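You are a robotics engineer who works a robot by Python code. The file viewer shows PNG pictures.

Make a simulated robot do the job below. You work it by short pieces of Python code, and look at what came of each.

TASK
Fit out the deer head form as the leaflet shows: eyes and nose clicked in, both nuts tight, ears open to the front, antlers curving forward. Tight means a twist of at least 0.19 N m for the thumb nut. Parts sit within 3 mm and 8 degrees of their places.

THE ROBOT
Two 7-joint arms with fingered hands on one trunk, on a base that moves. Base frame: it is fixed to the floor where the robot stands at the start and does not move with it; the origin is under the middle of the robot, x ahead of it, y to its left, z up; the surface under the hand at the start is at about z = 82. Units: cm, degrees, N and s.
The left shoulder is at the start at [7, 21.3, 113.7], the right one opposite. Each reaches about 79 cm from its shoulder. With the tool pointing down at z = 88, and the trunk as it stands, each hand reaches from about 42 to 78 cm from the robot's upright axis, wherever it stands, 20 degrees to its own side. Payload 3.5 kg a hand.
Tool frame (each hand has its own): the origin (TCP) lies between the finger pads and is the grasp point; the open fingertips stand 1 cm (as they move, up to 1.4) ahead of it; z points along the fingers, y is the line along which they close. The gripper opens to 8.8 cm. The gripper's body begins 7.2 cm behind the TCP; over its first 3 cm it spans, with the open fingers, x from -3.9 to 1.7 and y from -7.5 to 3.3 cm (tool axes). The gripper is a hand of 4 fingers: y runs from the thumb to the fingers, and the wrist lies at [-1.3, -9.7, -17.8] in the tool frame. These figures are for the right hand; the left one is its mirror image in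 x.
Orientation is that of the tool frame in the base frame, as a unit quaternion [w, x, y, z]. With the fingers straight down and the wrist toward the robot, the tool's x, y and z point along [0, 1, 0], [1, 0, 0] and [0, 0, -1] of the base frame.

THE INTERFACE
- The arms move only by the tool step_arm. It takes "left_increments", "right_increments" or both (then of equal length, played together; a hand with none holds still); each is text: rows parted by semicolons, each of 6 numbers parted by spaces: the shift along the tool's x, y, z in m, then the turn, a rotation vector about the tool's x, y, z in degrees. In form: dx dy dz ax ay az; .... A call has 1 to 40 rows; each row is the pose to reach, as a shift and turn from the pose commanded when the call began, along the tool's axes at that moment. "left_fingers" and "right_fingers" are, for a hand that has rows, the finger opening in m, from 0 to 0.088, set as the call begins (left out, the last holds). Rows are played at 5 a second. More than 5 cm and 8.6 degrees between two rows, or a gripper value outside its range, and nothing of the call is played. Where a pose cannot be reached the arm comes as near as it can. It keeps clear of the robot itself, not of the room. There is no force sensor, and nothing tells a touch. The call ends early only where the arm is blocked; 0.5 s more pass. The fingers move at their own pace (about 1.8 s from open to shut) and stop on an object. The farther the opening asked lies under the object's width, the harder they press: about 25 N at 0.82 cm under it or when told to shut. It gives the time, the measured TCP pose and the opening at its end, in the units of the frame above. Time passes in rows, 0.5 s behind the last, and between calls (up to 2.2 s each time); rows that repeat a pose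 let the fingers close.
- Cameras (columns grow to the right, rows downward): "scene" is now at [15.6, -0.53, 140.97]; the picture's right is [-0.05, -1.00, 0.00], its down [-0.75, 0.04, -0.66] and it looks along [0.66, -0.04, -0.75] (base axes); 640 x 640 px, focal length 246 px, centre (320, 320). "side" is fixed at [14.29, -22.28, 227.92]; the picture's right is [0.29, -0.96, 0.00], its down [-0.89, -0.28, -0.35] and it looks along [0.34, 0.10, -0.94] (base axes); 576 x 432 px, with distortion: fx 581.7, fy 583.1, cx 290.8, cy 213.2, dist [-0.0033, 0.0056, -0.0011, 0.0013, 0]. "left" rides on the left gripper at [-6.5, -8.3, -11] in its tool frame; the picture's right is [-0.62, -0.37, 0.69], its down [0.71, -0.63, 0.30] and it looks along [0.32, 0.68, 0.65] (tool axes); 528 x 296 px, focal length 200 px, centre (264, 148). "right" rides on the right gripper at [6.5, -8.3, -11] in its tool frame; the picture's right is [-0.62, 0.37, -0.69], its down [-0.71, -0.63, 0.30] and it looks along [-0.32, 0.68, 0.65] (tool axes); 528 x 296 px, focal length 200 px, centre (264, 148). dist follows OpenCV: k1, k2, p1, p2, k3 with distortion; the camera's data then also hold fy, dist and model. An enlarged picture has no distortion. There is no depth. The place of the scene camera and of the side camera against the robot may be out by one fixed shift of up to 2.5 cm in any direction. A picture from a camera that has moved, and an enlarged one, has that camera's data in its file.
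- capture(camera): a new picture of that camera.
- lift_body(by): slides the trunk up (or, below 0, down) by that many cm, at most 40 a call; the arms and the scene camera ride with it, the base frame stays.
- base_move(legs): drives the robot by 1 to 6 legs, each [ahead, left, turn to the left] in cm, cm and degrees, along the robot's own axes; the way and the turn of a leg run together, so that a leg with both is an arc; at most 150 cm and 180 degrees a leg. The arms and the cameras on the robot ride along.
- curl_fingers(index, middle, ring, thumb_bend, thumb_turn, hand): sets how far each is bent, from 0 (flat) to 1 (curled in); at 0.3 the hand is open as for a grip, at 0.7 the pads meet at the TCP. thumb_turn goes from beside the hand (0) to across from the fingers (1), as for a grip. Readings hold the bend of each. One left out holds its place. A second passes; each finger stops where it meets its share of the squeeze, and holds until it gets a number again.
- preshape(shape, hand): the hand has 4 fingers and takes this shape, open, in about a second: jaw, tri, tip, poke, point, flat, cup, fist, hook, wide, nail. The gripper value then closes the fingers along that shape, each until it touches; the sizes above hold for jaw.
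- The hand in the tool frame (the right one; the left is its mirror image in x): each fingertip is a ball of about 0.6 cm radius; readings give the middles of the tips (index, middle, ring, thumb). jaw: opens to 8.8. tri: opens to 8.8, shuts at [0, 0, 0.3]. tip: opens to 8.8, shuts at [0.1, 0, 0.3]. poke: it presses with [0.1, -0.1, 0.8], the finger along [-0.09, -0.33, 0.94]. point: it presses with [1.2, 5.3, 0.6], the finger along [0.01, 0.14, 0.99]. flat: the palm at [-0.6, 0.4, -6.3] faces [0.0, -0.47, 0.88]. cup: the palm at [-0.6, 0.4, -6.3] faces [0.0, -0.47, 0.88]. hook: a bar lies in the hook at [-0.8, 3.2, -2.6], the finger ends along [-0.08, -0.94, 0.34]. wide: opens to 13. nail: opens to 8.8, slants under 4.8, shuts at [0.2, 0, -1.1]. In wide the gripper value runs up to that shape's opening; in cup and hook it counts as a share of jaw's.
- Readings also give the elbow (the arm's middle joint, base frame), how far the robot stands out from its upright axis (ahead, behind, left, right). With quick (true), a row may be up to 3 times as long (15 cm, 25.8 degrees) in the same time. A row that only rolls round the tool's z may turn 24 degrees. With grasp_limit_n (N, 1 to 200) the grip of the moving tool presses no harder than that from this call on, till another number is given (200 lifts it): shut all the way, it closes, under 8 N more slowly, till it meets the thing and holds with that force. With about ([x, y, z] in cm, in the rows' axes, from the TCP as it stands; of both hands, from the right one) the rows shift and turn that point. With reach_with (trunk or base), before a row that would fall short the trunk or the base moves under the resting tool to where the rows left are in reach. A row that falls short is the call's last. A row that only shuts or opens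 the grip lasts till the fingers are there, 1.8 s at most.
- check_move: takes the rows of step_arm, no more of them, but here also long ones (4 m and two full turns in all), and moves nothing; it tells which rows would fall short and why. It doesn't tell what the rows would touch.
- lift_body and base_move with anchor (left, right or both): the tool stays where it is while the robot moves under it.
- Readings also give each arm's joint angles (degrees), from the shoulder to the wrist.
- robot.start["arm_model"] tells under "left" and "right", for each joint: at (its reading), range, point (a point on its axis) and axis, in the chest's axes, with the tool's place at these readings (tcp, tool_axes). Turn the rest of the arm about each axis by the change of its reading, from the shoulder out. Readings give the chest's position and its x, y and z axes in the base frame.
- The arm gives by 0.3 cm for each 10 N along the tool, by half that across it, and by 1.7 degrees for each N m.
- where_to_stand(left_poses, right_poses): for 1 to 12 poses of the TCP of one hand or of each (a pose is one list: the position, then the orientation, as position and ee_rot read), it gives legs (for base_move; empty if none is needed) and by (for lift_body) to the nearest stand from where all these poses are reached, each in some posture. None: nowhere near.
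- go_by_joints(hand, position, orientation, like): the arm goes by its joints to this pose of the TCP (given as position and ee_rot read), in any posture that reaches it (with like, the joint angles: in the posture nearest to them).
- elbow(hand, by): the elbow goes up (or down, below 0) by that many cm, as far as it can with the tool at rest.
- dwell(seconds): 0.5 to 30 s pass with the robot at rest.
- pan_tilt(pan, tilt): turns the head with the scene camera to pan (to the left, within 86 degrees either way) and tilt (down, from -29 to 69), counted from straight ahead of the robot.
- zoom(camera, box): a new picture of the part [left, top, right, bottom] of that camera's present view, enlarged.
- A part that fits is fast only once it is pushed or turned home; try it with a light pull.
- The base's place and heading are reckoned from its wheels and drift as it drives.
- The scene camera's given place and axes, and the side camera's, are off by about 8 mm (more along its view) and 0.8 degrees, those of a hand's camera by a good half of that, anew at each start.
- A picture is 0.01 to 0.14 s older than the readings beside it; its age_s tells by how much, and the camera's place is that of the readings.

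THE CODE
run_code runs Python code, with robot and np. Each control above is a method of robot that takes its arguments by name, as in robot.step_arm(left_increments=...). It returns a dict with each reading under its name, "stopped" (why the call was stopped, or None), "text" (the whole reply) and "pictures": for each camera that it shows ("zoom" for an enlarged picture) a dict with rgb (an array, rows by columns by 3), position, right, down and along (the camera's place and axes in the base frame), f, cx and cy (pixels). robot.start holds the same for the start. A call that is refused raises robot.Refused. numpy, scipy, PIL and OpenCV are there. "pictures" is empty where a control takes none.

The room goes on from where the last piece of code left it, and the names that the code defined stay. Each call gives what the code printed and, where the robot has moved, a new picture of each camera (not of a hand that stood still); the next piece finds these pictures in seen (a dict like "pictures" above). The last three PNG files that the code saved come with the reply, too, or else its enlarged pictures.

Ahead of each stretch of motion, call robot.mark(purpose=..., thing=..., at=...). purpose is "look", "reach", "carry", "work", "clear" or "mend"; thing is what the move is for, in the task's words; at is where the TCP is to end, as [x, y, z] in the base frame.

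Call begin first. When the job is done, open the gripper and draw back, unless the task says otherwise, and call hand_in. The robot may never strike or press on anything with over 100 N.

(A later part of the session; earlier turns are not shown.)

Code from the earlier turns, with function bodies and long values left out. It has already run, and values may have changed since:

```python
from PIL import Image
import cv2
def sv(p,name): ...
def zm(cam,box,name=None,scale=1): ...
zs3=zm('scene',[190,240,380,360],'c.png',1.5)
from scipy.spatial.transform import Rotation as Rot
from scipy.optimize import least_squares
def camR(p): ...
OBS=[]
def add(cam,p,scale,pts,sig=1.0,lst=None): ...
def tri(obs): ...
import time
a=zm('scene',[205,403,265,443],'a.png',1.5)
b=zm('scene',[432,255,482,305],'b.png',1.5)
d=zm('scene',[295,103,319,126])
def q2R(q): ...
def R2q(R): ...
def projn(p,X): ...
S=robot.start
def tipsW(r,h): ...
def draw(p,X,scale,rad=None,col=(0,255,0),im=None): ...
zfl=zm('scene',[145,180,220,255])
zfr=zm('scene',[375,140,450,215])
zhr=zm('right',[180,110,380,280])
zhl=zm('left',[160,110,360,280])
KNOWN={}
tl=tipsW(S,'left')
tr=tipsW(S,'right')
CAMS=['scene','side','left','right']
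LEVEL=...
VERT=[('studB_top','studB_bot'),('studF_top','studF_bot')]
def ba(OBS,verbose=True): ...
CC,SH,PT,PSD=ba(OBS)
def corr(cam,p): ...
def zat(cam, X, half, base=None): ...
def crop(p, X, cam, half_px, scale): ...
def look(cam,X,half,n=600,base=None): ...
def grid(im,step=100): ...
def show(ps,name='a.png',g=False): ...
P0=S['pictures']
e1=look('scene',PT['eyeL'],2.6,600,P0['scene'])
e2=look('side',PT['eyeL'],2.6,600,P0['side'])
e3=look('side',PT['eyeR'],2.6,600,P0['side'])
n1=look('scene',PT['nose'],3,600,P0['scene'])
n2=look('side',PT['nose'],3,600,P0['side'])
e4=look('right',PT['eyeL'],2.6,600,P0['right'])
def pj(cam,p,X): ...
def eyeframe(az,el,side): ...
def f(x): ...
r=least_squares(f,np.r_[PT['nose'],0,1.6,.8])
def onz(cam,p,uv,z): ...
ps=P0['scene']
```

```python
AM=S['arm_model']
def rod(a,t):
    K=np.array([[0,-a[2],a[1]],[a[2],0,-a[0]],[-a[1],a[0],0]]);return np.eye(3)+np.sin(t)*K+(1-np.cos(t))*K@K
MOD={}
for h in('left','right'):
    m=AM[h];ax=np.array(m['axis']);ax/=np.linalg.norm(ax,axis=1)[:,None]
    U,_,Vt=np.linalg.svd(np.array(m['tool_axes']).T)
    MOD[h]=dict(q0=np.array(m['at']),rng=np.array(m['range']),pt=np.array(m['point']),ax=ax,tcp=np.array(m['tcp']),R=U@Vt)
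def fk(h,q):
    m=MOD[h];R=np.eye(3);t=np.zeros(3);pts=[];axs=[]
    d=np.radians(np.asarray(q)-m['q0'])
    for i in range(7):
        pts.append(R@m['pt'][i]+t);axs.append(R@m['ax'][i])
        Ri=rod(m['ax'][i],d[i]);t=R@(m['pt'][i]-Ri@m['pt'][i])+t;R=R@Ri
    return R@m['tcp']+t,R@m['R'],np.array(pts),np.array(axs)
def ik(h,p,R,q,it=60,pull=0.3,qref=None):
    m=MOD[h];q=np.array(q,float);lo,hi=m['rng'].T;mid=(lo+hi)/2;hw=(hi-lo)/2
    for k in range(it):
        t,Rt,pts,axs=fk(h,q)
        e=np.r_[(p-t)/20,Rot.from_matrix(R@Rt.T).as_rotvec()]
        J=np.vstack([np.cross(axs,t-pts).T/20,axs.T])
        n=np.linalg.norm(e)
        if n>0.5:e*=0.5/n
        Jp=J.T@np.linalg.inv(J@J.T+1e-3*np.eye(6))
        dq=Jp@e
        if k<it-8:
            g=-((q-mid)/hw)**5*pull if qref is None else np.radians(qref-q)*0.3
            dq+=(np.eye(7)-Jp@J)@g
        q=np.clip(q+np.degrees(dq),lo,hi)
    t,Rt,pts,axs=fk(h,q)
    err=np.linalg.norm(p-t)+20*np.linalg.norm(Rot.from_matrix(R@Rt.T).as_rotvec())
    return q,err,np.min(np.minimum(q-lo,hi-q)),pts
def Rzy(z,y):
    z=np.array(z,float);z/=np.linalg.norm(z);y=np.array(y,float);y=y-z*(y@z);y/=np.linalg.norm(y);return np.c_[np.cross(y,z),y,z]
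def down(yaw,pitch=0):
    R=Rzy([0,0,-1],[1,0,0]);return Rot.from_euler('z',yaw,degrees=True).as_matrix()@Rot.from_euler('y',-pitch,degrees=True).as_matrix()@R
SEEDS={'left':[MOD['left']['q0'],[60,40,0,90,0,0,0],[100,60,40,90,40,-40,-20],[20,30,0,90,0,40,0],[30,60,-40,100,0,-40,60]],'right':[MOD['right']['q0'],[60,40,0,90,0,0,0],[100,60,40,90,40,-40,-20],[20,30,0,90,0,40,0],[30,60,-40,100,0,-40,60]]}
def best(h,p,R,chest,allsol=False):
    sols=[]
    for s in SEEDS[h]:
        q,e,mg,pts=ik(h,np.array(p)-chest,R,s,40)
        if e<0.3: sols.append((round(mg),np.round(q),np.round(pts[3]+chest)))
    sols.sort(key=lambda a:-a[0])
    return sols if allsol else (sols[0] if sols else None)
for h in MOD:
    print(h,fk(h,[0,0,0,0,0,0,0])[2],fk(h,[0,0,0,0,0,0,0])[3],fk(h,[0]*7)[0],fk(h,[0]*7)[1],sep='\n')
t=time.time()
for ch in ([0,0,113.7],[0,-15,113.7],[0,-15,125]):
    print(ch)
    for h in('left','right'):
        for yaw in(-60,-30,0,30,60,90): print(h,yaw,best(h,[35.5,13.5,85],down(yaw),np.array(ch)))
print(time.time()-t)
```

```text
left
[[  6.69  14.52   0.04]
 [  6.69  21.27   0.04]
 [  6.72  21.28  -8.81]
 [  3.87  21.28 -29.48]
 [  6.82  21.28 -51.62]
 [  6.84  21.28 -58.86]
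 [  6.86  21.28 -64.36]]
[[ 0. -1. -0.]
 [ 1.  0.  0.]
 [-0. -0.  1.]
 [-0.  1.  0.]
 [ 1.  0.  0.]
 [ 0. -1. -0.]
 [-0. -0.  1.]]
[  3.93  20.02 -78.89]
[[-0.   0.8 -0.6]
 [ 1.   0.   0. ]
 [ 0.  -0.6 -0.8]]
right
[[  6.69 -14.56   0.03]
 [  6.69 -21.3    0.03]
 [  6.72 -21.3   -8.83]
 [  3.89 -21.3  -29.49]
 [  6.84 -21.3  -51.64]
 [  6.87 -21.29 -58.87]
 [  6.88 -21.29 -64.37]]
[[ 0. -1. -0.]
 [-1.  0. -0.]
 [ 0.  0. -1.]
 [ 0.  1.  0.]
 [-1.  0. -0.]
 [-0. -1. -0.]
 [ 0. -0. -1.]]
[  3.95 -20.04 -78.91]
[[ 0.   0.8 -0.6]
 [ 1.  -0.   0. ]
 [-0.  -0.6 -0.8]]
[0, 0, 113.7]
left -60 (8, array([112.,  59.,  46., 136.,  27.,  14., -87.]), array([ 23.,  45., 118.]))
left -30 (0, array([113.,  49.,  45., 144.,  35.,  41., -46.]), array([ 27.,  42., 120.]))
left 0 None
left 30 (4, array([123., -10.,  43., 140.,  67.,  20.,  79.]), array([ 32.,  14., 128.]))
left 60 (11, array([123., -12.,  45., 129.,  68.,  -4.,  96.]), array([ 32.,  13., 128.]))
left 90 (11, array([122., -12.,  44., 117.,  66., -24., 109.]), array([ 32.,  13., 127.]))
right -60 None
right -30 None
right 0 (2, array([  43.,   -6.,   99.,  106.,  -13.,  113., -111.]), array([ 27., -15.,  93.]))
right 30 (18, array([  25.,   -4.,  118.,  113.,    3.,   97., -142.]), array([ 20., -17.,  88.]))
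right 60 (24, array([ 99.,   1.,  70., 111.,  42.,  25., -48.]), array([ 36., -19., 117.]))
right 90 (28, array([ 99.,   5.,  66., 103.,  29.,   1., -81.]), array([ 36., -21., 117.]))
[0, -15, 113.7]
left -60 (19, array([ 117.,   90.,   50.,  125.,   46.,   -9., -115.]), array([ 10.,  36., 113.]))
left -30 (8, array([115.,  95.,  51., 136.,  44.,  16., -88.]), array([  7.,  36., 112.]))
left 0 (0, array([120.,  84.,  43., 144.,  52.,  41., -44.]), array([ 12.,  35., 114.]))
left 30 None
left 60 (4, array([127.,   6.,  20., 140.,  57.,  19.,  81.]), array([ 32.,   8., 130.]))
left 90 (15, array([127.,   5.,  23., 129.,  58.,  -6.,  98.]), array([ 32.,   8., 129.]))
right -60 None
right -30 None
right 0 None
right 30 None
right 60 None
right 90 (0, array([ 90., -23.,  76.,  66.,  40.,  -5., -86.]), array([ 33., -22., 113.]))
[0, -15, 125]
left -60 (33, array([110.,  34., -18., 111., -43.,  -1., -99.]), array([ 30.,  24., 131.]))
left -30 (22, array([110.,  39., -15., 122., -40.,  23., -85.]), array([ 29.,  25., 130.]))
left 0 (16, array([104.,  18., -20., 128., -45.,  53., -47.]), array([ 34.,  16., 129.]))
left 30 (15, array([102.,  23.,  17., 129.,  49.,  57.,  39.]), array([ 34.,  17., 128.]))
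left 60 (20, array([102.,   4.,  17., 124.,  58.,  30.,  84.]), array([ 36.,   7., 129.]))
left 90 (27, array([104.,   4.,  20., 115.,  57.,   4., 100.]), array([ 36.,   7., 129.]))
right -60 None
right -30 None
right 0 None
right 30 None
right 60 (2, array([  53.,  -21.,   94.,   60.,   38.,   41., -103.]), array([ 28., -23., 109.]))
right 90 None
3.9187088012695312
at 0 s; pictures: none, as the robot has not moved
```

```python
def circ(c,r,R=np.eye(3),n=48):
    t=np.linspace(0,2*np.pi,n+1);return np.array(c)+np.c_[r*np.cos(t),r*np.sin(t),0*t]@np.array(R).T
def poly(im,uv,col=(0,255,0)):
    cv2.polylines(im,[np.round((np.array(uv)-0.5)*16).astype(np.int32)],False,col,1,cv2.LINE_AA,4);return im
def over(cam,p,curves,gain=1.0):
    im=np.clip(255*(p['rgb']/255.)**(1/gain),0,255).astype(np.uint8).copy()
    cols=[(0,255,0),(0,255,255),(255,0,255),(255,255,0),(255,80,80),(120,160,255)]
    for i,c in enumerate(curves):
        c=np.atleast_2d(c);uv=pj(cam,p,c)
        if len(c)==1:
            u,v=uv[0];poly(im,[(u-5,v),(u+5,v)],cols[i%6]);poly(im,[(u,v-5),(u,v+5)],cols[i%6])
        else: poly(im,uv,cols[i%6])
    return im
ims=[];ims2=[]
for n in('pupil1','pupil2'):
    c=PT[n]
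    for cam in('scene','side'):
        p=look(cam,c-[0,0,.6],2.4,450,P0[cam])
        ims.append(over(cam,p,[circ([c[0],c[1],84.15],1.5),circ([c[0],c[1],85.0],1.5),c],1.8));ims2.append(over(cam,p,[],1.8))
Image.fromarray(np.vstack([np.hstack(ims),np.hstack(ims2)])).save('a.png')
for ch in ([0,0,113.7],[0,0,120],[0,0,125]):
    print(ch)
    for yaw in(-60,-75,-90): print('L',yaw,best('left',[35.5,20.6,85.4],down(yaw),np.array(ch)))
    for yaw in(60,75,90): print('R',yaw,best('right',[35.5,13.5,85.4],down(yaw),np.array(ch)))
for ch in ([0,-36.8,113.7],[0,-36.8,120],[0,-36.8,125],[0,-28,120],[0,-22,120]):
    print(ch)
    for h,side,c in(('left',1,[55.48,-31.52,99.5]),('right',-1,[55.5,-42.19,99.5])):
        n,hh,u=eyeframe(63.4,20,side)
        print(h,best(h,c+n*1.2,Rzy(-n,-hh),np.array(ch)))
    for h in ('left','right'):
      for y in([0,0,1],[0,1,0],[0,-1,0],[0,0,-1]): print(' nose',h,y,best(h,[38,-36.9,95.6],Rzy([1,0,0],y),np.array(ch)))
```

```text
[0, 0, 113.7]
L -60 (11, array([ 116.,   76.,   46.,  133.,   35.,    2., -100.]), array([ 16.,  49., 116.]))
L -75 (16, array([ 118.,   72.,   43.,  128.,   35.,  -10., -112.]), array([ 18.,  49., 117.]))
L -90 (22, array([ 121.,   64.,   38.,  122.,   33.,  -21., -123.]), array([ 20.,  47., 119.]))
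R 60 (24, array([ 99.,   1.,  70., 111.,  42.,  25., -47.]), array([ 36., -19., 118.]))
R 75 (27, array([ 99.,   4.,  69., 108.,  34.,  14., -66.]), array([ 36., -21., 118.]))
R 90 (28, array([100.,   5.,  67., 104.,  29.,   1., -81.]), array([ 36., -21., 118.]))
[0, 0, 120]
L -60 (17, array([ 110.,   68.,   33.,  127.,   18.,    6., -107.]), array([ 19.,  48., 122.]))
L -75 (23, array([ 121.,   24.,  -13.,  121.,  -36.,   -4., -101.]), array([ 31.,  34., 131.]))
L -90 (28, array([ 119.,   20.,  -13.,  116.,  -37.,  -15., -108.]), array([ 32.,  32., 131.]))
R 60 (25, array([ 87.,   2.,  68., 105.,  38.,  31., -59.]), array([ 36., -20., 118.]))
R 75 (27, array([ 89.,   4.,  65., 103.,  30.,  19., -75.]), array([ 36., -21., 118.]))
R 90 (26, array([ 91.,   3.,  63.,  98.,  26.,   5., -89.]), array([ 36., -20., 119.]))
[0, 0, 125]
L -60 (25, array([109.,  27.,  -8., 119., -37.,  11., -96.]), array([ 32.,  35., 131.]))
L -75 (30, array([ 109.,   24.,  -10.,  114.,  -38.,   -1., -103.]), array([ 33.,  34., 131.]))
L -90 (36, array([ 107.,   15.,  -16.,  108.,  -46.,  -10., -106.]), array([ 35.,  29., 131.]))
R 60 (32, array([ 52.,   9.,  97.,  97.,  47.,  45., -95.]), array([ 30., -23., 107.]))
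R 75 (32, array([  57.,    9.,   94.,   94.,   47.,   31., -105.]), array([ 32., -23., 109.]))
R 90 (28, array([  75.,    5.,   71.,   91.,   33.,    9., -103.]), array([ 35., -21., 117.]))
[0, -36.8, 113.7]
left (22, array([104.,  48.,  53., 122., -10.,  45.,  -4.]), array([ 28.,   5., 117.]))
right (22, array([ 97.,  51.,  62., 122.,  -7.,  45.,  -7.]), array([ 27., -79., 115.]))
 nose left [0, 0, 1] None
 nose left [0, 1, 0] None
 nose left [0, -1, 0] (2, array([ 21.,  34.,  91., 142., -56.,  28.,  88.]), array([16., -2., 89.]))
 nose left [0, 0, -1] None
 nose right [0, 0, 1] None
 nose right [0, 1, 0] (2, array([ 22.,  34.,  91., 142., -56.,  28.,  88.]), array([ 16., -72.,  90.]))
 nose right [0, -1, 0] None
 nose right [0, 0, -1] None
[0, -36.8, 120]
left (29, array([112.,  23.,  16., 115., -45.,  50.,   2.]), array([ 33.,  -5., 128.]))
right (29, array([112.,  23.,  16., 115., -45.,  50.,   2.]), array([ 33., -69., 128.]))
 nose left [0, 0, 1] None
 nose left [0, 1, 0] None
 nose left [0, -1, 0] (13, array([ 19.,  36.,  88., 131., -54.,  17.,  97.]), array([15., -1., 96.]))
 nose left [0, 0, -1] (0, array([ 66.,  12.,  68., 130., -18., 115.,  95.]), array([ 33., -12., 107.]))
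 nose right [0, 0, 1] None
 nose right [0, 1, 0] (13, array([ 19.,  36.,  88., 131., -54.,  17.,  97.]), array([ 15., -73.,  96.]))
 nose right [0, -1, 0] None
 nose right [0, 0, -1] (0, array([ 66.,  12.,  68., 130., -19., 115.,  95.]), array([ 33., -62., 107.]))
[0, -36.8, 125]
left (35, array([ 90.,  37.,  38., 109., -42.,  43., -18.]), array([ 31.,   1., 123.]))
right (35, array([ 90.,  37.,  38., 109., -42.,  43., -18.]), array([ 31., -74., 123.]))
 nose left [0, 0, 1] None
 nose left [0, 1, 0] None
 nose left [0, -1, 0] (23, array([ 15.,  35.,  90., 121., -51.,   9., 103.]), array([ 13.,  -1., 100.]))
 nose left [0, 0, -1] (7, array([-19., -16., 122., 120., -76.,  28., -47.]), array([ -1., -26.,  98.]))
 nose right [0, 0, 1] None
 nose right [0, 1, 0] (23, array([ 15.,  36.,  90., 121., -51.,   9., 103.]), array([ 13., -73., 100.]))
 nose right [0, -1, 0] None
 nose right [0, 0, -1] (7, array([-19., -16., 122., 120., -76.,  28., -47.]), array([ -1., -48.,  98.]))
[0, -28, 120]
left (32, array([ 94.,  27.,  51., 112., -23.,  56.,  -7.]), array([ 34.,   5., 120.]))
right (29, array([115.,  38.,   9., 115., -50.,  35.,  -5.]), array([ 29., -67., 127.]))
 nose left [0, 0, 1] None
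 nose left [0, 1, 0] None
 nose left [0, -1, 0] (25, array([ 18.,  17.,  89., 119., -56.,  22.,  91.]), array([16., -1., 92.]))
 nose left [0, 0, -1] (0, array([ 57.,  -2.,  78., 113., -10., 115.,  92.]), array([ 31., -11., 104.]))
 nose right [0, 0, 1] None
 nose right [0, 1, 0] (8, array([ 22.,  57.,  85., 136., -53.,   8., 110.]), array([ 14., -72., 103.]))
 nose right [0, -1, 0] None
 nose right [0, 0, -1] (1, array([ 81.,  25.,  49., 143., -23., 107., 104.]), array([ 34., -60., 114.]))
[0, -22, 120]
left (38, array([ 87.,  20.,  62., 106., -14.,  60.,  -6.]), array([ 35.,   7., 117.]))
right (33, array([118.,  46.,   4., 111., -50.,  24.,  -5.]), array([ 26., -64., 127.]))
 nose left [0, 0, 1] None
 nose left [0, 1, 0] None
 nose left [0, -1, 0] (28, array([ 16.,   5.,  92., 109., -53.,  21.,  88.]), array([15., -1., 92.]))
 nose left [0, 0, -1] (3, array([ 55., -13.,  80.,  99., -11., 112.,  90.]), array([ 29., -10., 103.]))
 nose right [0, 0, 1] None
 nose right [0, 1, 0] (8, array([ 23.,  70.,  85., 136., -51.,  -0., 120.]), array([ 11., -70., 108.]))
 nose right [0, -1, 0] None
 nose right [0, 0, -1] None
at 0 s; pictures: a.png
```

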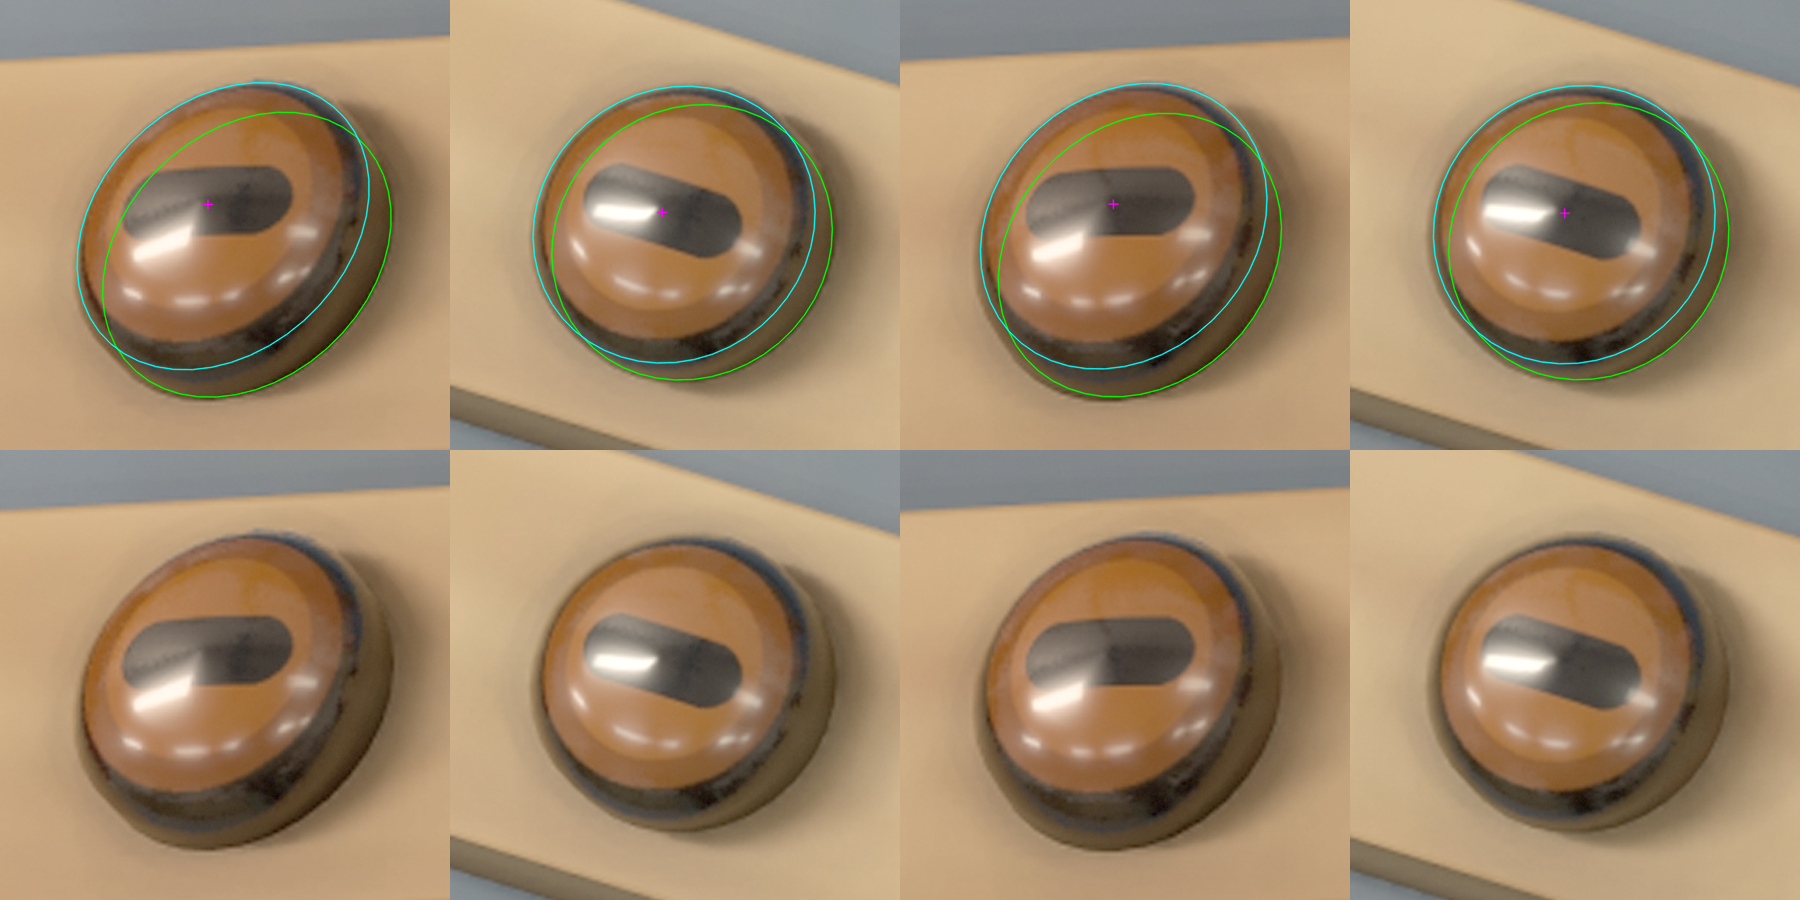

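```python
from scipy.spatial.transform import Slerp
from scipy.interpolate import splprep,splev
LAST=dict(S)
def upd(r):
    for k,v in r.items():
        if k not in('pictures','text'): LAST[k]=v
    return r
def pose(h): return np.array(LAST[h+'_position'],float),q2R(LAST[h+'_ee_rot'])
def dense(p0,R0,wps,blend=3.0):
    P=[np.array(p0,float)]+[np.array(w[0],float) for w in wps];Rs=[R0]+[w[1] for w in wps]
    seg=[max(np.linalg.norm(P[i+1]-P[i]),np.degrees(Rot.from_matrix(Rs[i].T@Rs[i+1]).magnitude())*0.5,1e-4) for i in range(len(wps))]
    s=np.r_[0,np.cumsum(seg)];N=600;u=np.linspace(0,s[-1],N)
    PP=np.array([np.interp(u,s,np.array(P)[:,k]) for k in range(3)]).T
    Q=Slerp(s,Rot.from_matrix(np.array(Rs)))(np.clip(u,0,s[-1])).as_quat()
    for i in range(1,N):
        if Q[i]@Q[i-1]<0:Q[i]*=-1
    w=min(int(blend/(u[1]-u[0])),N//3)
    if w>1 and len(wps)>1:
        def sm(A):
            E=np.vstack([2*A[0]-A[w:0:-1],A,2*A[-1]-A[-2:-w-2:-1]]);k=np.hanning(2*w+1);k/=k.sum()
            return np.array([np.convolve(E[:,j],k,'valid') for j in range(A.shape[1])]).T
        PP=sm(PP);Q=sm(Q)
    return PP,Rot.from_quat(Q),s[-1]
def ease(n):
    t=np.arange(1,n+1)/n;tt=np.linspace(0,1,400);a=min(0.35,2.5/n) if n>2 else 1e-3
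    v=np.minimum(1,np.minimum(tt,1-tt)/a+0.15);c=np.r_[0,np.cumsum((v[1:]+v[:-1])/2)];return np.interp(t,tt,c/c[-1])
def sample(D,n):
    PP,RR,L=D;x=ease(n)*(len(PP)-1);i=np.arange(len(PP))
    return np.array([np.interp(x,i,PP[:,k]) for k in range(3)]).T,Slerp(i,RR)(np.clip(x,0,i[-1])).as_matrix()
def torows(p0,R0,P,R):
    return '; '.join(' '.join('%.5f'%a for a in np.r_[R0.T@(p-p0)/100,np.degrees(Rot.from_matrix(R0.T@r).as_rotvec())]) for p,r in zip(P,R))
def plan(goals,v=3.5,blend=4,nmin=2):
    D={h:dense(*pose(h),w,blend) for h,w in goals.items()}
    n=nmin
    while True:
        ok=True;out={}
        for h in D:
            p0,R0=pose(h);P,R=sample(D[h],n);out[h]=(P,R)
            dp=np.linalg.norm(np.diff(np.vstack([p0,P]),axis=0),axis=1).max()
            Ra=np.concatenate([[R0],R]);dr=max(np.degrees(Rot.from_matrix(Ra[i].T@Ra[i+1]).magnitude()) for i in range(n))
            if dp>v or dr>min(8.2,max(2.4*v,2)): ok=False
        if ok or n>=40: break
        n+=1
    return out,n
def state(r=None):
    for h in('left','right'):
        p,R=pose(h);print(h,p,'z',np.round(R[:,2],3).tolist(),'y',np.round(R[:,1],3).tolist(),'open',LAST[h+'_opening'],'q',LAST[h+'_joint angles'],'elb',LAST[h+'_elbow'])
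    print('t',LAST['time'],'stopped',LAST.get('stopped'),'base',LAST['robot x, y, heading'],'chest',LAST['chest position'])
def move(goals,v=3.5,blend=4,fingers={},check=False,hold=0,nmin=2,**kw):
    out,n=plan(goals,v,blend,nmin);args={}
    for h,(P,R) in out.items():
        if hold: P=np.vstack([P]+[P[-1:]]*hold);R=np.concatenate([R]+[R[-1:]]*hold)
        args[h+'_increments']=torows(*pose(h),P,R)
    if check:
        r=robot.check_move(**args);print(n,'rows',r['text']);return out
    for h,o in fingers.items(): args[h+'_fingers']=o/100
    r=upd(robot.step_arm(**args,**kw))
    if r['stopped']: print('STOPPED',r['stopped'])
    for h,w in goals.items():
        p,R=pose(h);print(h,n,'rows; err',p-w[-1][0],np.degrees(Rot.from_matrix(R@w[-1][1].T).as_rotvec()))
    return r
E1=np.array([PT['pupil1'][0],PT['pupil1'][1],84.15]);E2=np.array([PT['pupil2'][0],PT['pupil2'][1],84.15])
G={'left':[([37,21,116],down(-65)),(E1+[0,0,16],down(-90)),(E1+[0,0,4.5],down(-90))],'right':[([39,-4,117],down(65))]}
o=move(G,check=True)
```

```text
19 rows every row is in reach
left fingertips at the last pose, as now bent (base frame): [[34.8, 15.8, 88.5], [36.2, 15.7, 88.4], [37.6, 15.7, 88.7], [35.3, 25.7, 88.6]]
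right fingertips at the last pose, as now bent (base frame): [[40.4, 0.7, 116.8], [41.7, 0.2, 116.7], [43.0, -0.4, 117.0], [36.6, -8.5, 116.9]]
at 0 s; pictures: scene, side
```

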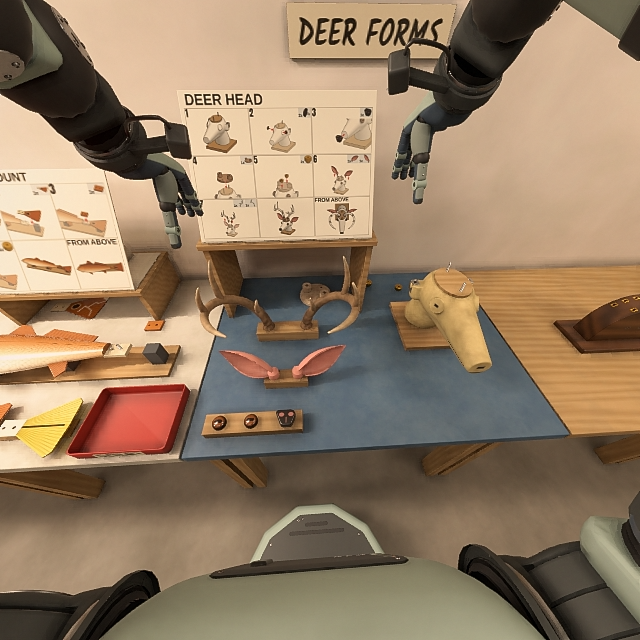

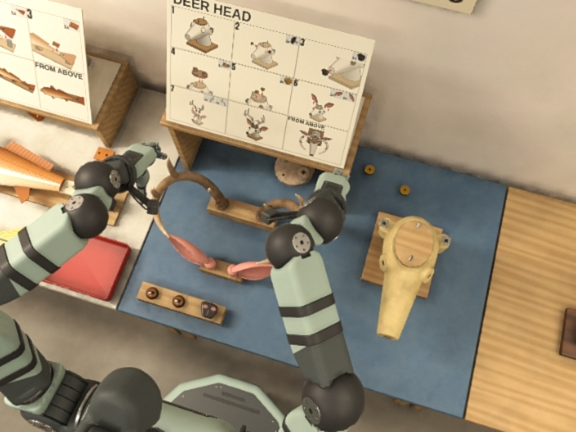

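```python
robot.mark(purpose='reach',thing='eye',at=[35.5,20.6,85.3])
upd(robot.lift_body(by=7))
upd(robot.preshape(shape='tri',hand='left'))
upd(robot.preshape(shape='tri',hand='right'))
state()
G={'left':[([37,21,118],down(-65)),(E1+[0,0,16],down(-90)),(E1+[0,0,4.5],down(-90))],'right':[([39,-6,119],down(65))]}
r=move(G,fingers={'left':4.4,'right':4.4})
print(r['text'])
```

```text
left [ 51.03  17.57 130.17] z [0.0, 0.0, -1.0] y [1.0, 0.0, 0.0] open 8.62 q [164.7, 20.5, 41.7, 90.3, 56.7, -34.8, -25.0] elb [16.3, 29.95, 147.53]
right [ 53.88 -16.35 134.4 ] z [0.0, 0.0, -1.0] y [1.0, 0.001, 0.0] open 8.64 q [156.0, 14.3, 50.8, 67.3, 72.1, -37.6, -40.8] elb [20.33, -26.51, 146.45]
t 3.2 stopped None base [0.16, 0.01, -0.2] chest [0.39, 0.03, 120.72]
left 20 rows; err [ 0.14 -0.17  0.01] [-0.11  0.11  0.23]
right 20 rows; err [-0.28 -0.02  0.  ] [-0.09  0.14 -0.07]
time: 8.4
left_position: [35.68, 20.44, 88.66]
left_ee_rot: [0.001, 1.0, 0.002, -0.001]
left_opening: 4.4
left_shape: tri
left_bend: [0.5, 0.5, 0.95, 0.5, 1.0]
left_fingertips: [[-0.71, 2.68, 0.4], [0.67, 2.78, 0.3], [2.06, -0.66, -4.61], [-0.04, -2.96, 0.32]]
left_joint angles: [113.1, 63.6, 39.3, 120.3, 29.9, -17.6, -126.1]
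left_elbow: [21.34, 46.85, 124.36]
right_position: [38.72, -6.02, 119.0]
right_ee_rot: [-0.001, 0.217, 0.976, -0.001]
right_opening: 4.45
right_shape: tri
right_bend: [0.5, 0.5, 0.95, 0.5, 1.0]
right_fingertips: [[0.7, 2.84, 0.38], [-0.79, 2.86, 0.26], [-2.1, -0.57, -4.68], [-0.04, -2.89, 0.19]]
right_joint angles: [146.1, 42.4, 69.1, 121.4, 43.5, -29.6, -55.6]
right_elbow: [20.88, -39.13, 139.73]
left joints allow a turn about the tool's z of: [100.0, -80.0]
right joints allow a turn about the tool's z of: [140.0, -160.0]
trunk travel left (down, up): [-77.0, 7.0]
robot x, y, heading: [0.16, 0.01, -0.2]
stands out: [43.3, 26.5, 54.6, 46.1]
chest position: [0.25, 0.14, 120.67]
chest axes: [[1.0, 0.0, -0.0024], [0.0, 1.0, -0.0005], [0.0024, 0.0005, 1.0]]
head pan, tilt: [-3.1, 48.2]
at 8 s; pictures: scene, right, left, side
```

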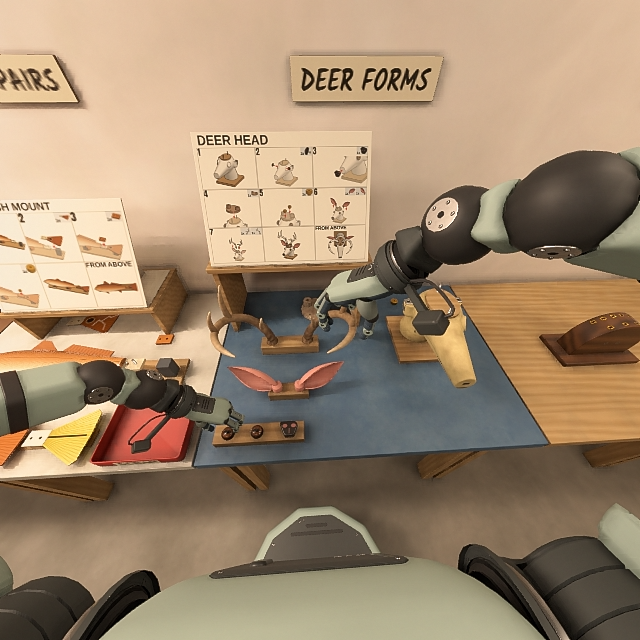

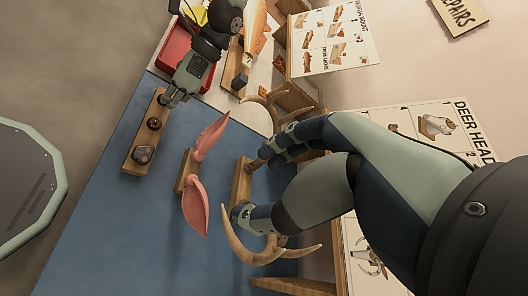

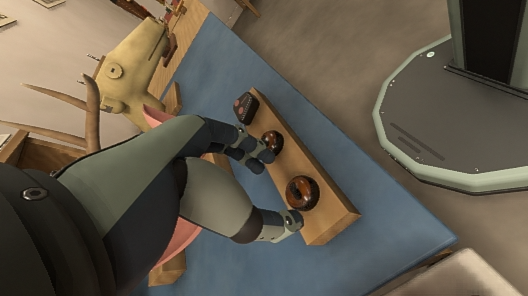

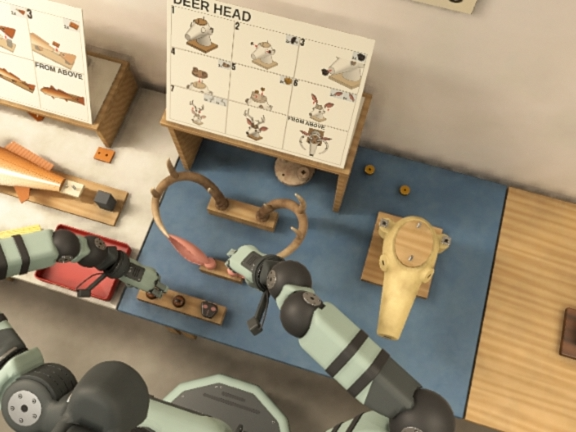

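```python
P1=dict(seen)
for h in('left','right'):
    for pic,rd in((P0,S),(r['pictures'],LAST),(seen,LAST)):
        p=np.array(rd[h+'_position']);R=q2R(rd[h+'_ee_rot'])
        print(h,R.T@(pic[h]['position']-p),np.round(R.T@camR(pic[h]),4).T.tolist())
print(seen['scene']['position'],r['pictures']['scene']['position'])
a=look('left',E1+[0,0,.7],4,600,seen['left']);b=look('left',[35.6,9,85],7,600,seen['left']);c=look('right',[35.6,12,85],12,600,seen['right'])
def eyec(c): return [circ([c[0],c[1],84.15],1.5),circ([c[0],c[1],85.0],1.5),[c[0],c[1],85.56]]
rk=np.array([PT[n] for n in('rackFL','rackFR','rackBR','rackBL','rackFL')])
cur=eyec(E1)+eyec(E2)+[rk,PT['nosL'],PT['nosR']]+list(tipsW(LAST,'left'))
show([over('left',a,cur,1.5),over('left',b,cur,1.5),over('right',c,cur,1.5)])
d=look('left',[55,-33,97],17,900,seen['left']);show([over('left',d,[PT[n] for n in('eyeL','earL','studF_top','studB_top','nose','baseFL','antRtip','antRt2','antRt3','earRtip')])],'b.png')
```

```text
left [ -6.46  -8.23 -11.04] [[-0.6202, -0.3688, 0.6923], [0.7144, -0.6301, 0.3042], [0.3241, 0.6833, 0.6543]]
Traceback (most recent call last):
  File "code16", line 6, in <module>
    print(h,R.T@(pic[h]['position']-p),np.round(R.T@camR(pic[h]),4).T.tolist())
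                 ~~~^^^
KeyError: 'left'
at 8 s; pictures: none, as the robot has not moved
```

```python
print(r['pictures'].keys())
for h in('left','right'):
    for pic,rd in((P0,S),(seen,LAST)):
        p=np.array(rd[h+'_position']);R=q2R(rd[h+'_ee_rot'])
        print(h,R.T@(pic[h]['position']-p),np.round(R.T@camR(pic[h]),4).T.tolist())
print(seen['scene']['position'])
a=look('left',E1+[0,0,.7],4,600,seen['left']);b=look('left',[35.6,9,85],7,600,seen['left']);c=look('right',[35.6,12,85],12,600,seen['right'])
def eyec(c): return [circ([c[0],c[1],84.15],1.5),circ([c[0],c[1],85.0],1.5),[c[0],c[1],85.56]]
rk=np.array([PT[n] for n in('rackFL','rackFR','rackBR','rackBL','rackFL')])
cur=eyec(E1)+eyec(E2)+[rk,PT['nosL'],PT['nosR']]+list(tipsW(LAST,'left'))
show([over('left',a,cur,1.5),over('left',b,cur,1.5),over('right',c,cur,1.5)])
d=look('left',[55,-33,97],17,900,seen['left']);show([over('left',d,[PT[n] for n in('eyeL','earL','studF_top','studB_top','nose','baseFL','antRtip','antRt2','antRt3','earRtip')])],'b.png')
```

```text
dict_keys([])
left [ -6.46  -8.23 -11.04] [[-0.6202, -0.3688, 0.6923], [0.7144, -0.6301, 0.3042], [0.3241, 0.6833, 0.6543]]
left [ -6.53  -8.36 -11.03] [[-0.6192, -0.3716, 0.6917], [0.7157, -0.6294, 0.3026], [0.3229, 0.6824, 0.6558]]
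right [  6.56  -8.41 -10.83] [[-0.6204, 0.3699, -0.6916], [-0.7139, -0.6315, 0.3027], [-0.3248, 0.6815, 0.6558]]
right [  6.5   -8.3  -10.97] [[-0.6189, 0.3701, -0.6928], [-0.7148, -0.6311, 0.3013], [-0.3257, 0.6817, 0.6551]]
[ 15.57  -0.48 148.01]
at 8 s; pictures: a.png, b.png
```

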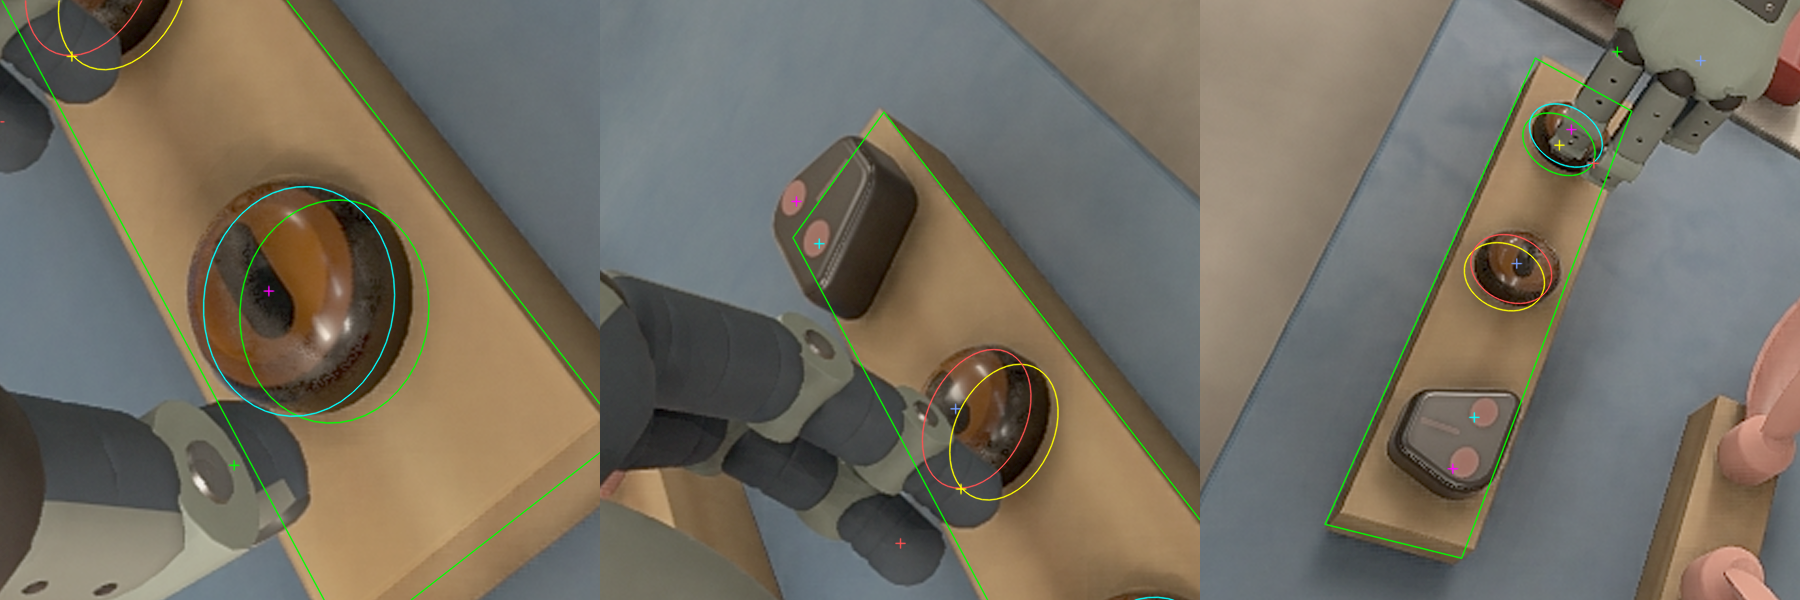

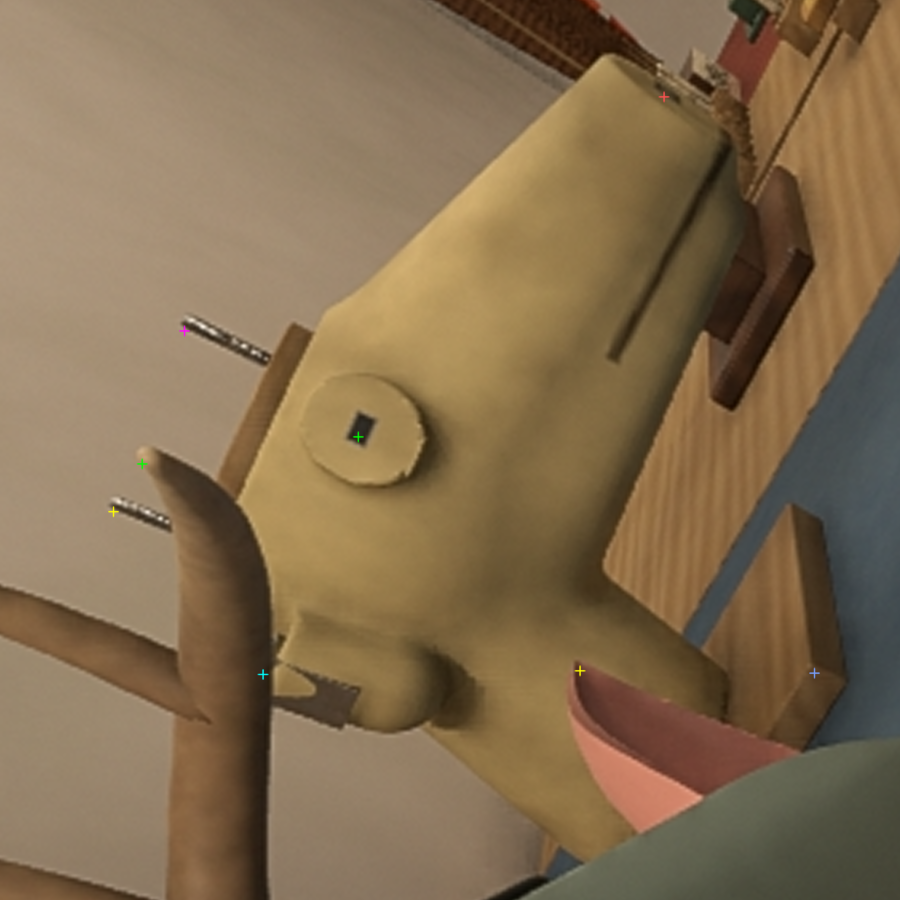

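```python
import scipy.sparse as sp
def orth(M):
    U,_,Vt=np.linalg.svd(M);return U@Vt
MR=orth(np.array([[-0.6197,0.3701,-0.6921],[-0.7147,-0.6305,0.3027],[-0.3244,0.6822,0.6553]]).T)
MOUNT={'right':(np.array([6.5,-8.3,-11.]),MR),'left':(np.array([-6.5,-8.3,-11.]),np.diag([-1,1,1])@MR@np.diag([-1,1,1]))}
print(MOUNT['left'][1].T)
EP=[dict(piv=np.zeros(3),x=np.zeros(3))]   # per stand: odometry error (dx,dy,dyaw) about the pivot
def Tep(k=-1):
    e=EP[k];R=Rot.from_euler('z',e['x'][2],degrees=True).as_matrix();return R,e['piv']-R@e['piv']+np.r_[e['x'][:2],0]
def rd(h): return np.array(LAST[h+'_position'],float),q2R(LAST[h+'_ee_rot'])
EST={};WT={}
def fuse(h,p,R,w=1.,cap=8):
    WT[h]=min(WT[h]+w,cap);k=w/WT[h];p0,R0=EST[h]
    EST[h]=(p0+k*(p-p0),Rot.from_rotvec(k*Rot.from_matrix(R@R0.T).as_rotvec()).as_matrix()@R0)
def camtool(h,pic):
    R=camR(pic)@MOUNT[h][1].T;return np.array(pic['position'])-R@MOUNT[h][0],R
for h,off in(('left',[.1,-.07,0]),('right',[-.05,0.02,0])):
    EST[h]=(np.array(G[h][-1][0],float)+off,G[h][-1][1]);WT[h]=2
    fuse(h,*rd(h));fuse(h,*camtool(h,seen[h]));print(h,EST[h][0],camtool(h,seen[h])[0],rd(h)[0])
def pose(h):
    R,t=Tep();return R@EST[h][0]+t,R@EST[h][1]
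def meas(h):
    R,t=Tep();p,Q=rd(h);return R@p+t,R@Q
def tips(h):
    p,R=pose(h);return p+np.array(LAST[h+'_fingertips'])@R.T
def dev(h):
    p,R=pose(h);m,Q=meas(h);return R.T@(m-p),np.degrees(Rot.from_matrix(R.T@Q).as_rotvec())
def move(goals,v=3.5,blend=4,fingers={},check=False,hold=0,nmin=2,free=True,quiet=False,**kw):
    out,n=plan(goals,v,blend,nmin);args={}
    for h,(P,R) in out.items():
        if hold: P=np.vstack([P]+[P[-1:]]*hold);R=np.concatenate([R]+[R[-1:]]*hold)
        args[h+'_increments']=torows(*pose(h),P,R)
    if check:
        r=robot.check_move(**args);print(n,'rows',r['text']);return out
    for h,o in fingers.items(): args[h+'_fingers']=o/100
    r=upd(robot.step_arm(**args,**kw))
    Rt,t=Tep()
    for h,w in goals.items():
        EST[h]=(Rt.T@(np.array(w[-1][0],float)-t),Rt.T@w[-1][1])
        d=dev(h)
        if not quiet: print(h,n,'rows; at',pose(h)[0],'dev(tool)',d[0],d[1],'open',LAST[h+'_opening'])
        if r['stopped']: EST[h]=rd(h);WT[h]=1
        elif free: fuse(h,*rd(h))
    if r['stopped']: print('STOPPED',r['stopped'],r['text'])
    return r
VIEWS={}
def tag(cam,p,usecmd=True):
    # picture with a cleaned nominal pose and a view id
    q=dict(p);q['ep']=len(EP)-1;q['cam']=cam;q['vid']=(cam,LAST['time']) if cam!='side' else ('side',0)
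    if cam in MOUNT and usecmd:
        pp,R=EST[cam];q['position']=pp+R@MOUNT[cam][0];q['right'],q['down'],q['along']=(R@MOUNT[cam][1]).T
    if cam=='side': q['ep']=0
    return q
def corr(cam,p):
    q=dict(p);R=camR(p);c=CC[cam];pos=np.array(p['position'],float)
    c=c+VIEWS.get(p.get('vid'),0)
    pos=pos+R@c[:3]+(SH if cam in('scene','side') else 0);R2=R@Rot.from_rotvec(np.radians(c[3:])).as_matrix()
    Rt,t=Tep(p.get('ep',0));q['position']=Rt@pos+t;q['right'],q['down'],q['along']=(Rt@R2).T
    return q
BASE={}
def look(cam,X,half,n=600,base=None,usecmd=True):
    key=(cam,LAST['time'])
    if key not in BASE: BASE[key]=robot.capture(camera=cam)['pictures'][cam]
    z=tag(cam,zat(cam,X,half*1.05,tag(cam,BASE[key],usecmd)),usecmd)
    uv,d=projn(corr(cam,z),X);hp=half*z['f']/d[0]
    return crop(z,X,cam,hp,n/2/hp)
def obs(p,pts,sig=2.0,dx=0,dy=0):
    for n,(u,v) in pts.items():
        OBS.append(dict(n=n,cam=p['cam'],pos=np.array(p['position'],float),R=camR(p),xy=np.array([(u-dx-p['cx'])/p['f'],(v-dy-p['cy'])/p['f']]),s=max(sig/p['f'],0.0003),ep=p['ep'],vid=p['vid']))
for o in OBS: o['ep']=0;o['vid']=(o['cam'],0)
OWN={}  # known points: name -> (point in readings frame, sigma, epoch)
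for n,(k,s_) in KNOWN.items(): OWN[n]=(k,s_,0)
def ba(verbose=True):
    global CC,SH,PT,PSD,VIEWS
    from collections import Counter
    cnt=Counter(o['n'] for o in OBS);lv={n for g in LEVEL for n in g}
    names=[n for n in sorted(cnt) if cnt[n]>1 or n in OWN or n in lv];idx={n:i for i,n in enumerate(names)}
    ob=[o for o in OBS if o['n'] in idx];vids=sorted({o['vid'] for o in ob});vx={v:i for i,v in enumerate(vids)}
    X0=[]
    for n in names:
        oo=[o for o in ob if o['n']==n]
        if n in PT: X0.append(PT[n])
        elif n in OWN: X0.append(OWN[n][0])
        elif len({tuple(np.round(o['pos'])) for o in oo})>1: X0.append(tri(oo))
        else:
            o=oo[0];d=o['R']@np.r_[o['xy'],1];X0.append(o['pos']+d*(92-o['pos'][2])/d[2])
    ci=np.array([CAMS.index(o['cam']) for o in ob]);pi=np.array([idx[o['n']] for o in ob]);vi=np.array([vx[o['vid']] for o in ob]);ei=np.array([o['ep'] for o in ob])
    P=np.array([o['pos'] for o in ob]);R=np.array([o['R'] for o in ob]);xy=np.array([o['xy'] for o in ob]);s=np.array([o['s'] for o in ob])
    nv=len(vids);ne=len(EP);piv=np.array([e['piv'] for e in EP]);a=27;b=a+6*nv;c_=b+3*ne
    vs=np.array([[1e-3]*6 if v[0]=='side' else [.05]*3+[.08]*3 if v[0]=='scene' else [.06]*3+[.12]*3 for v in vids])
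    es=np.array([[1e-3]*3]+[[2,2,2]]*(ne-1))
    kn=[n for n in OWN if n in idx];ki=np.array([idx[n] for n in kn]);kp=np.array([OWN[n][0] for n in kn]);ks=np.array([OWN[n][1] for n in kn]);ke=np.array([OWN[n][2] for n in kn])
    l0=[];l1=[]
    for g in LEVEL:
        g=[idx[n] for n in g if n in idx];l0+=g[:1]*(len(g)-1);l1+=g[1:]
    def f(x,split=False):
        c=x[:24].reshape(4,6);sh=x[24:27];V=x[a:b].reshape(-1,6);E=x[b:c_].reshape(-1,3);X=x[c_:].reshape(-1,3)
        cv=c[ci]+V[vi];dR=Rot.from_rotvec(np.radians(cv[:,3:])).as_matrix()
        RE=Rot.from_rotvec(np.c_[np.zeros((ne,2)),np.radians(E[:,2])]).as_matrix();tE=piv-np.einsum('nij,nj->ni',RE,piv)+np.c_[E[:,:2],np.zeros(ne)]
        pos=P+np.einsum('nij,nj->ni',R,cv[:,:3])+(ci<2)[:,None]*sh
        pos=np.einsum('nij,nj->ni',RE[ei],pos)+tE[ei]
        v=np.einsum('nji,nj->ni',RE[ei]@R@dR,X[pi]-pos)
        r=((v[:,:2]/v[:,2:]-xy)/s[:,None])
        if split: return r
        out=[r.ravel(),(c[:2]/[.6,.6,1.,.6,.6,.6]).ravel(),(c[2:]/[.3,.3,.4,.35,.35,.35]).ravel(),sh/1.3,(V/vs).ravel(),(E/es).ravel(),
             ((X[ki]-np.einsum('nij,nj->ni',RE[ke],kp)-tE[ke])/ks[:,None]).ravel(),(X[l1,2]-X[l0,2])/0.03]
        for p_,q_ in VERT: out.append((X[idx[p_],:2]-X[idx[q_],:2])/0.02)
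        return np.concatenate(out)
    x=np.r_[np.array([CC[k] for k in CAMS]).ravel(),SH,np.array([VIEWS.get(v,np.zeros(6)) for v in vids]).ravel(),np.array([e['x'] for e in EP]).ravel(),np.array(X0).ravel()]
    for it in range(6):
        r0=f(x);J=np.array([(f(x+1e-5*np.eye(1,len(x),i)[0])-r0)/1e-5 for i in range(len(x))]).T
        w=1/np.sqrt(np.sqrt(1+(r0/2)**2));H=(J*w[:,None]).T@(J*w[:,None]);dx=-np.linalg.solve(H,(J*w[:,None]).T@(r0*w));x+=dx
        if np.abs(dx).max()<3e-3: break
    sd=np.sqrt(np.diag(np.linalg.inv(H)));c=x[:24].reshape(4,6);X=x[c_:].reshape(-1,3)
    CC={k:c[i] for i,k in enumerate(CAMS)};SH=x[24:27];PT.update({n:X[i] for n,i in idx.items()});PSD={n:sd[c_+3*i:c_+3+3*i] for n,i in idx.items()}
    VIEWS={v:x[a+6*i:a+6+6*i] for v,i in vx.items()}
    for i,e in enumerate(EP): e['x']=x[b+3*i:b+3+3*i] if i else np.zeros(3)
    rr=f(x,True);print('rms',round(np.sqrt((rr**2).mean()),2),'stand',EP[-1]['x'],sd[c_-3:c_])
    if verbose: print(np.c_[c,sd[:24].reshape(4,6)],SH)
    for o,e in zip(ob,rr):
        if np.abs(e).max()>2.5: print('  out',o['n'],o['vid'],e)
for p,cam in((a,'left'),(b,'left'),(c,'right'),(d,'left')):
    p.update({k:v for k,v in tag(cam,p).items()})
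obs(a,dict(pupil1=(252,284)),4)
obs(b,dict(rackFR=(280,109),nosL=(217,237),nosR=(193,197)))
obs(c,dict(rackFR=(138,514),rackBR=(275,547),rackFL=(343,56),nosL=(285,412),nosR=(265,462)))
obs(d,dict(eyeL=(361,429),studF_top=(185,322),studB_top=(113,502),nose=(668,93),baseFL=(824,670),antRtip=(144,454),earRtip=(577,660)))
tp=np.array(LAST['left_fingertips']);pp,RR=EST['left']
for i,n in((0,'L1i'),(1,'L1m')): OWN[n]=(pp+RR@tp[i],0.06,0)
obs(b,dict(L1i=(355,482),L1m=(298,541)),4)
ba()
for n in('pupil1','pupil2','rackFL','rackFR','nosL','eyeL','eyeR','nose','studF_top','baseFL'): print(n,PT[n],PSD[n])
```

```text
[[-0.62 -0.37  0.69]
 [ 0.71 -0.63  0.3 ]
 [ 0.32  0.68  0.66]]
left [35.65 20.51 88.66] [35.63 20.5  88.69] [35.68 20.44 88.66]
right [ 38.84  -6.   118.99] [ 38.73  -6.04 118.98] [ 38.72  -6.02 119.  ]
rms 0.5 stand [0. 0. 0.] [0. 0. 0.]
[[ 0.16  0.34 -1.26  0.51  0.18 -0.01  0.43  0.44  0.64  0.13  0.17  0.11]
 [ 0.03 -0.43  0.76  0.04 -0.08  0.11  0.45  0.45  0.65  0.14  0.17  0.12]
 [ 0.04  0.06 -0.18  0.32 -0.43 -0.4   0.07  0.08  0.11  0.17  0.12  0.13]
 [-0.02 -0.01 -0.41 -0.19 -0.04 -0.09  0.09  0.1   0.1   0.16  0.14  0.14]] [-0.23 -0.08 -0.13]
pupil1 [35.56 20.62 85.73] [0.07 0.06 0.11]
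pupil2 [35.56 13.54 85.73] [0.08 0.07 0.12]
rackFL [33.37 24.15 84.29] [0.07 0.08 0.1 ]
rackFR [33.39  1.88 84.29] [0.07 0.07 0.09]
nosL [36.11  6.58 86.25] [0.06 0.06 0.08]
eyeL [ 55.34 -31.39  99.63] [0.13 0.11 0.11]
eyeR [ 55.35 -42.05  99.63] [0.16 0.15 0.11]
nose [ 40.13 -36.8   95.65] [0.12 0.12 0.12]
studF_top [ 56.78 -36.7  105.26] [0.13 0.11 0.1 ]
baseFL [ 54.9  -28.3   83.08] [0.13 0.12 0.15]
at 8 s; pictures: none, as the robot has not moved
```

```python
def grip(h,o,n=1,**kw):
    r=upd(robot.step_arm(**{h+'_increments':'; '.join(['0 0 0 0 0 0']*n),h+'_fingers':o/100},**kw))
    d=dev(h);print(h,'open',LAST[h+'_opening'],'tips',LAST[h+'_fingertips'],'dev',d[0],d[1],r['stopped']);return r
E1=np.r_[PT['pupil1'][:2],PT['rackFL'][2]];E2=np.r_[PT['pupil2'][:2],PT['rackFL'][2]]
move({'left':[(E1+[0,-0.03,1.08],down(-90))]},v=1.5)
grip('left',0,grasp_limit_n=18)
def eyem(c,R=np.eye(3)):
    c=np.array(c);return [circ(c,1.5,R),circ(c+R[:,2]*.85,1.5,R),c+R[:,2]*1.42]
a=look('left',E1+[0,0,.7],3.5);b=look('scene',E1+[0,0,.7],3.5);c=look('side',E1+[0,0,.7],3.5)
cur=eyem(E1)+list(tips('left'))
show([over('left',a,cur,1.5),over('scene',b,cur,1.5),over('side',c,cur,1.5)])
```

```text
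left 3 rows; at [35.56 20.59 85.37] dev(tool) [-0.12  0.13 -0.26] [-0.23 -0.   -0.23] open 4.38
left open 3.66 tips [[-0.76, 2.4, 0.45], [0.74, 2.12, 0.28], [2.06, -0.66, -4.61], [0.02, -2.73, 0.35]] dev [-0.01  0.04 -0.12] [-0.18 -0.   -0.18] None
at 10 s; pictures: scene, left, side, a.png
```

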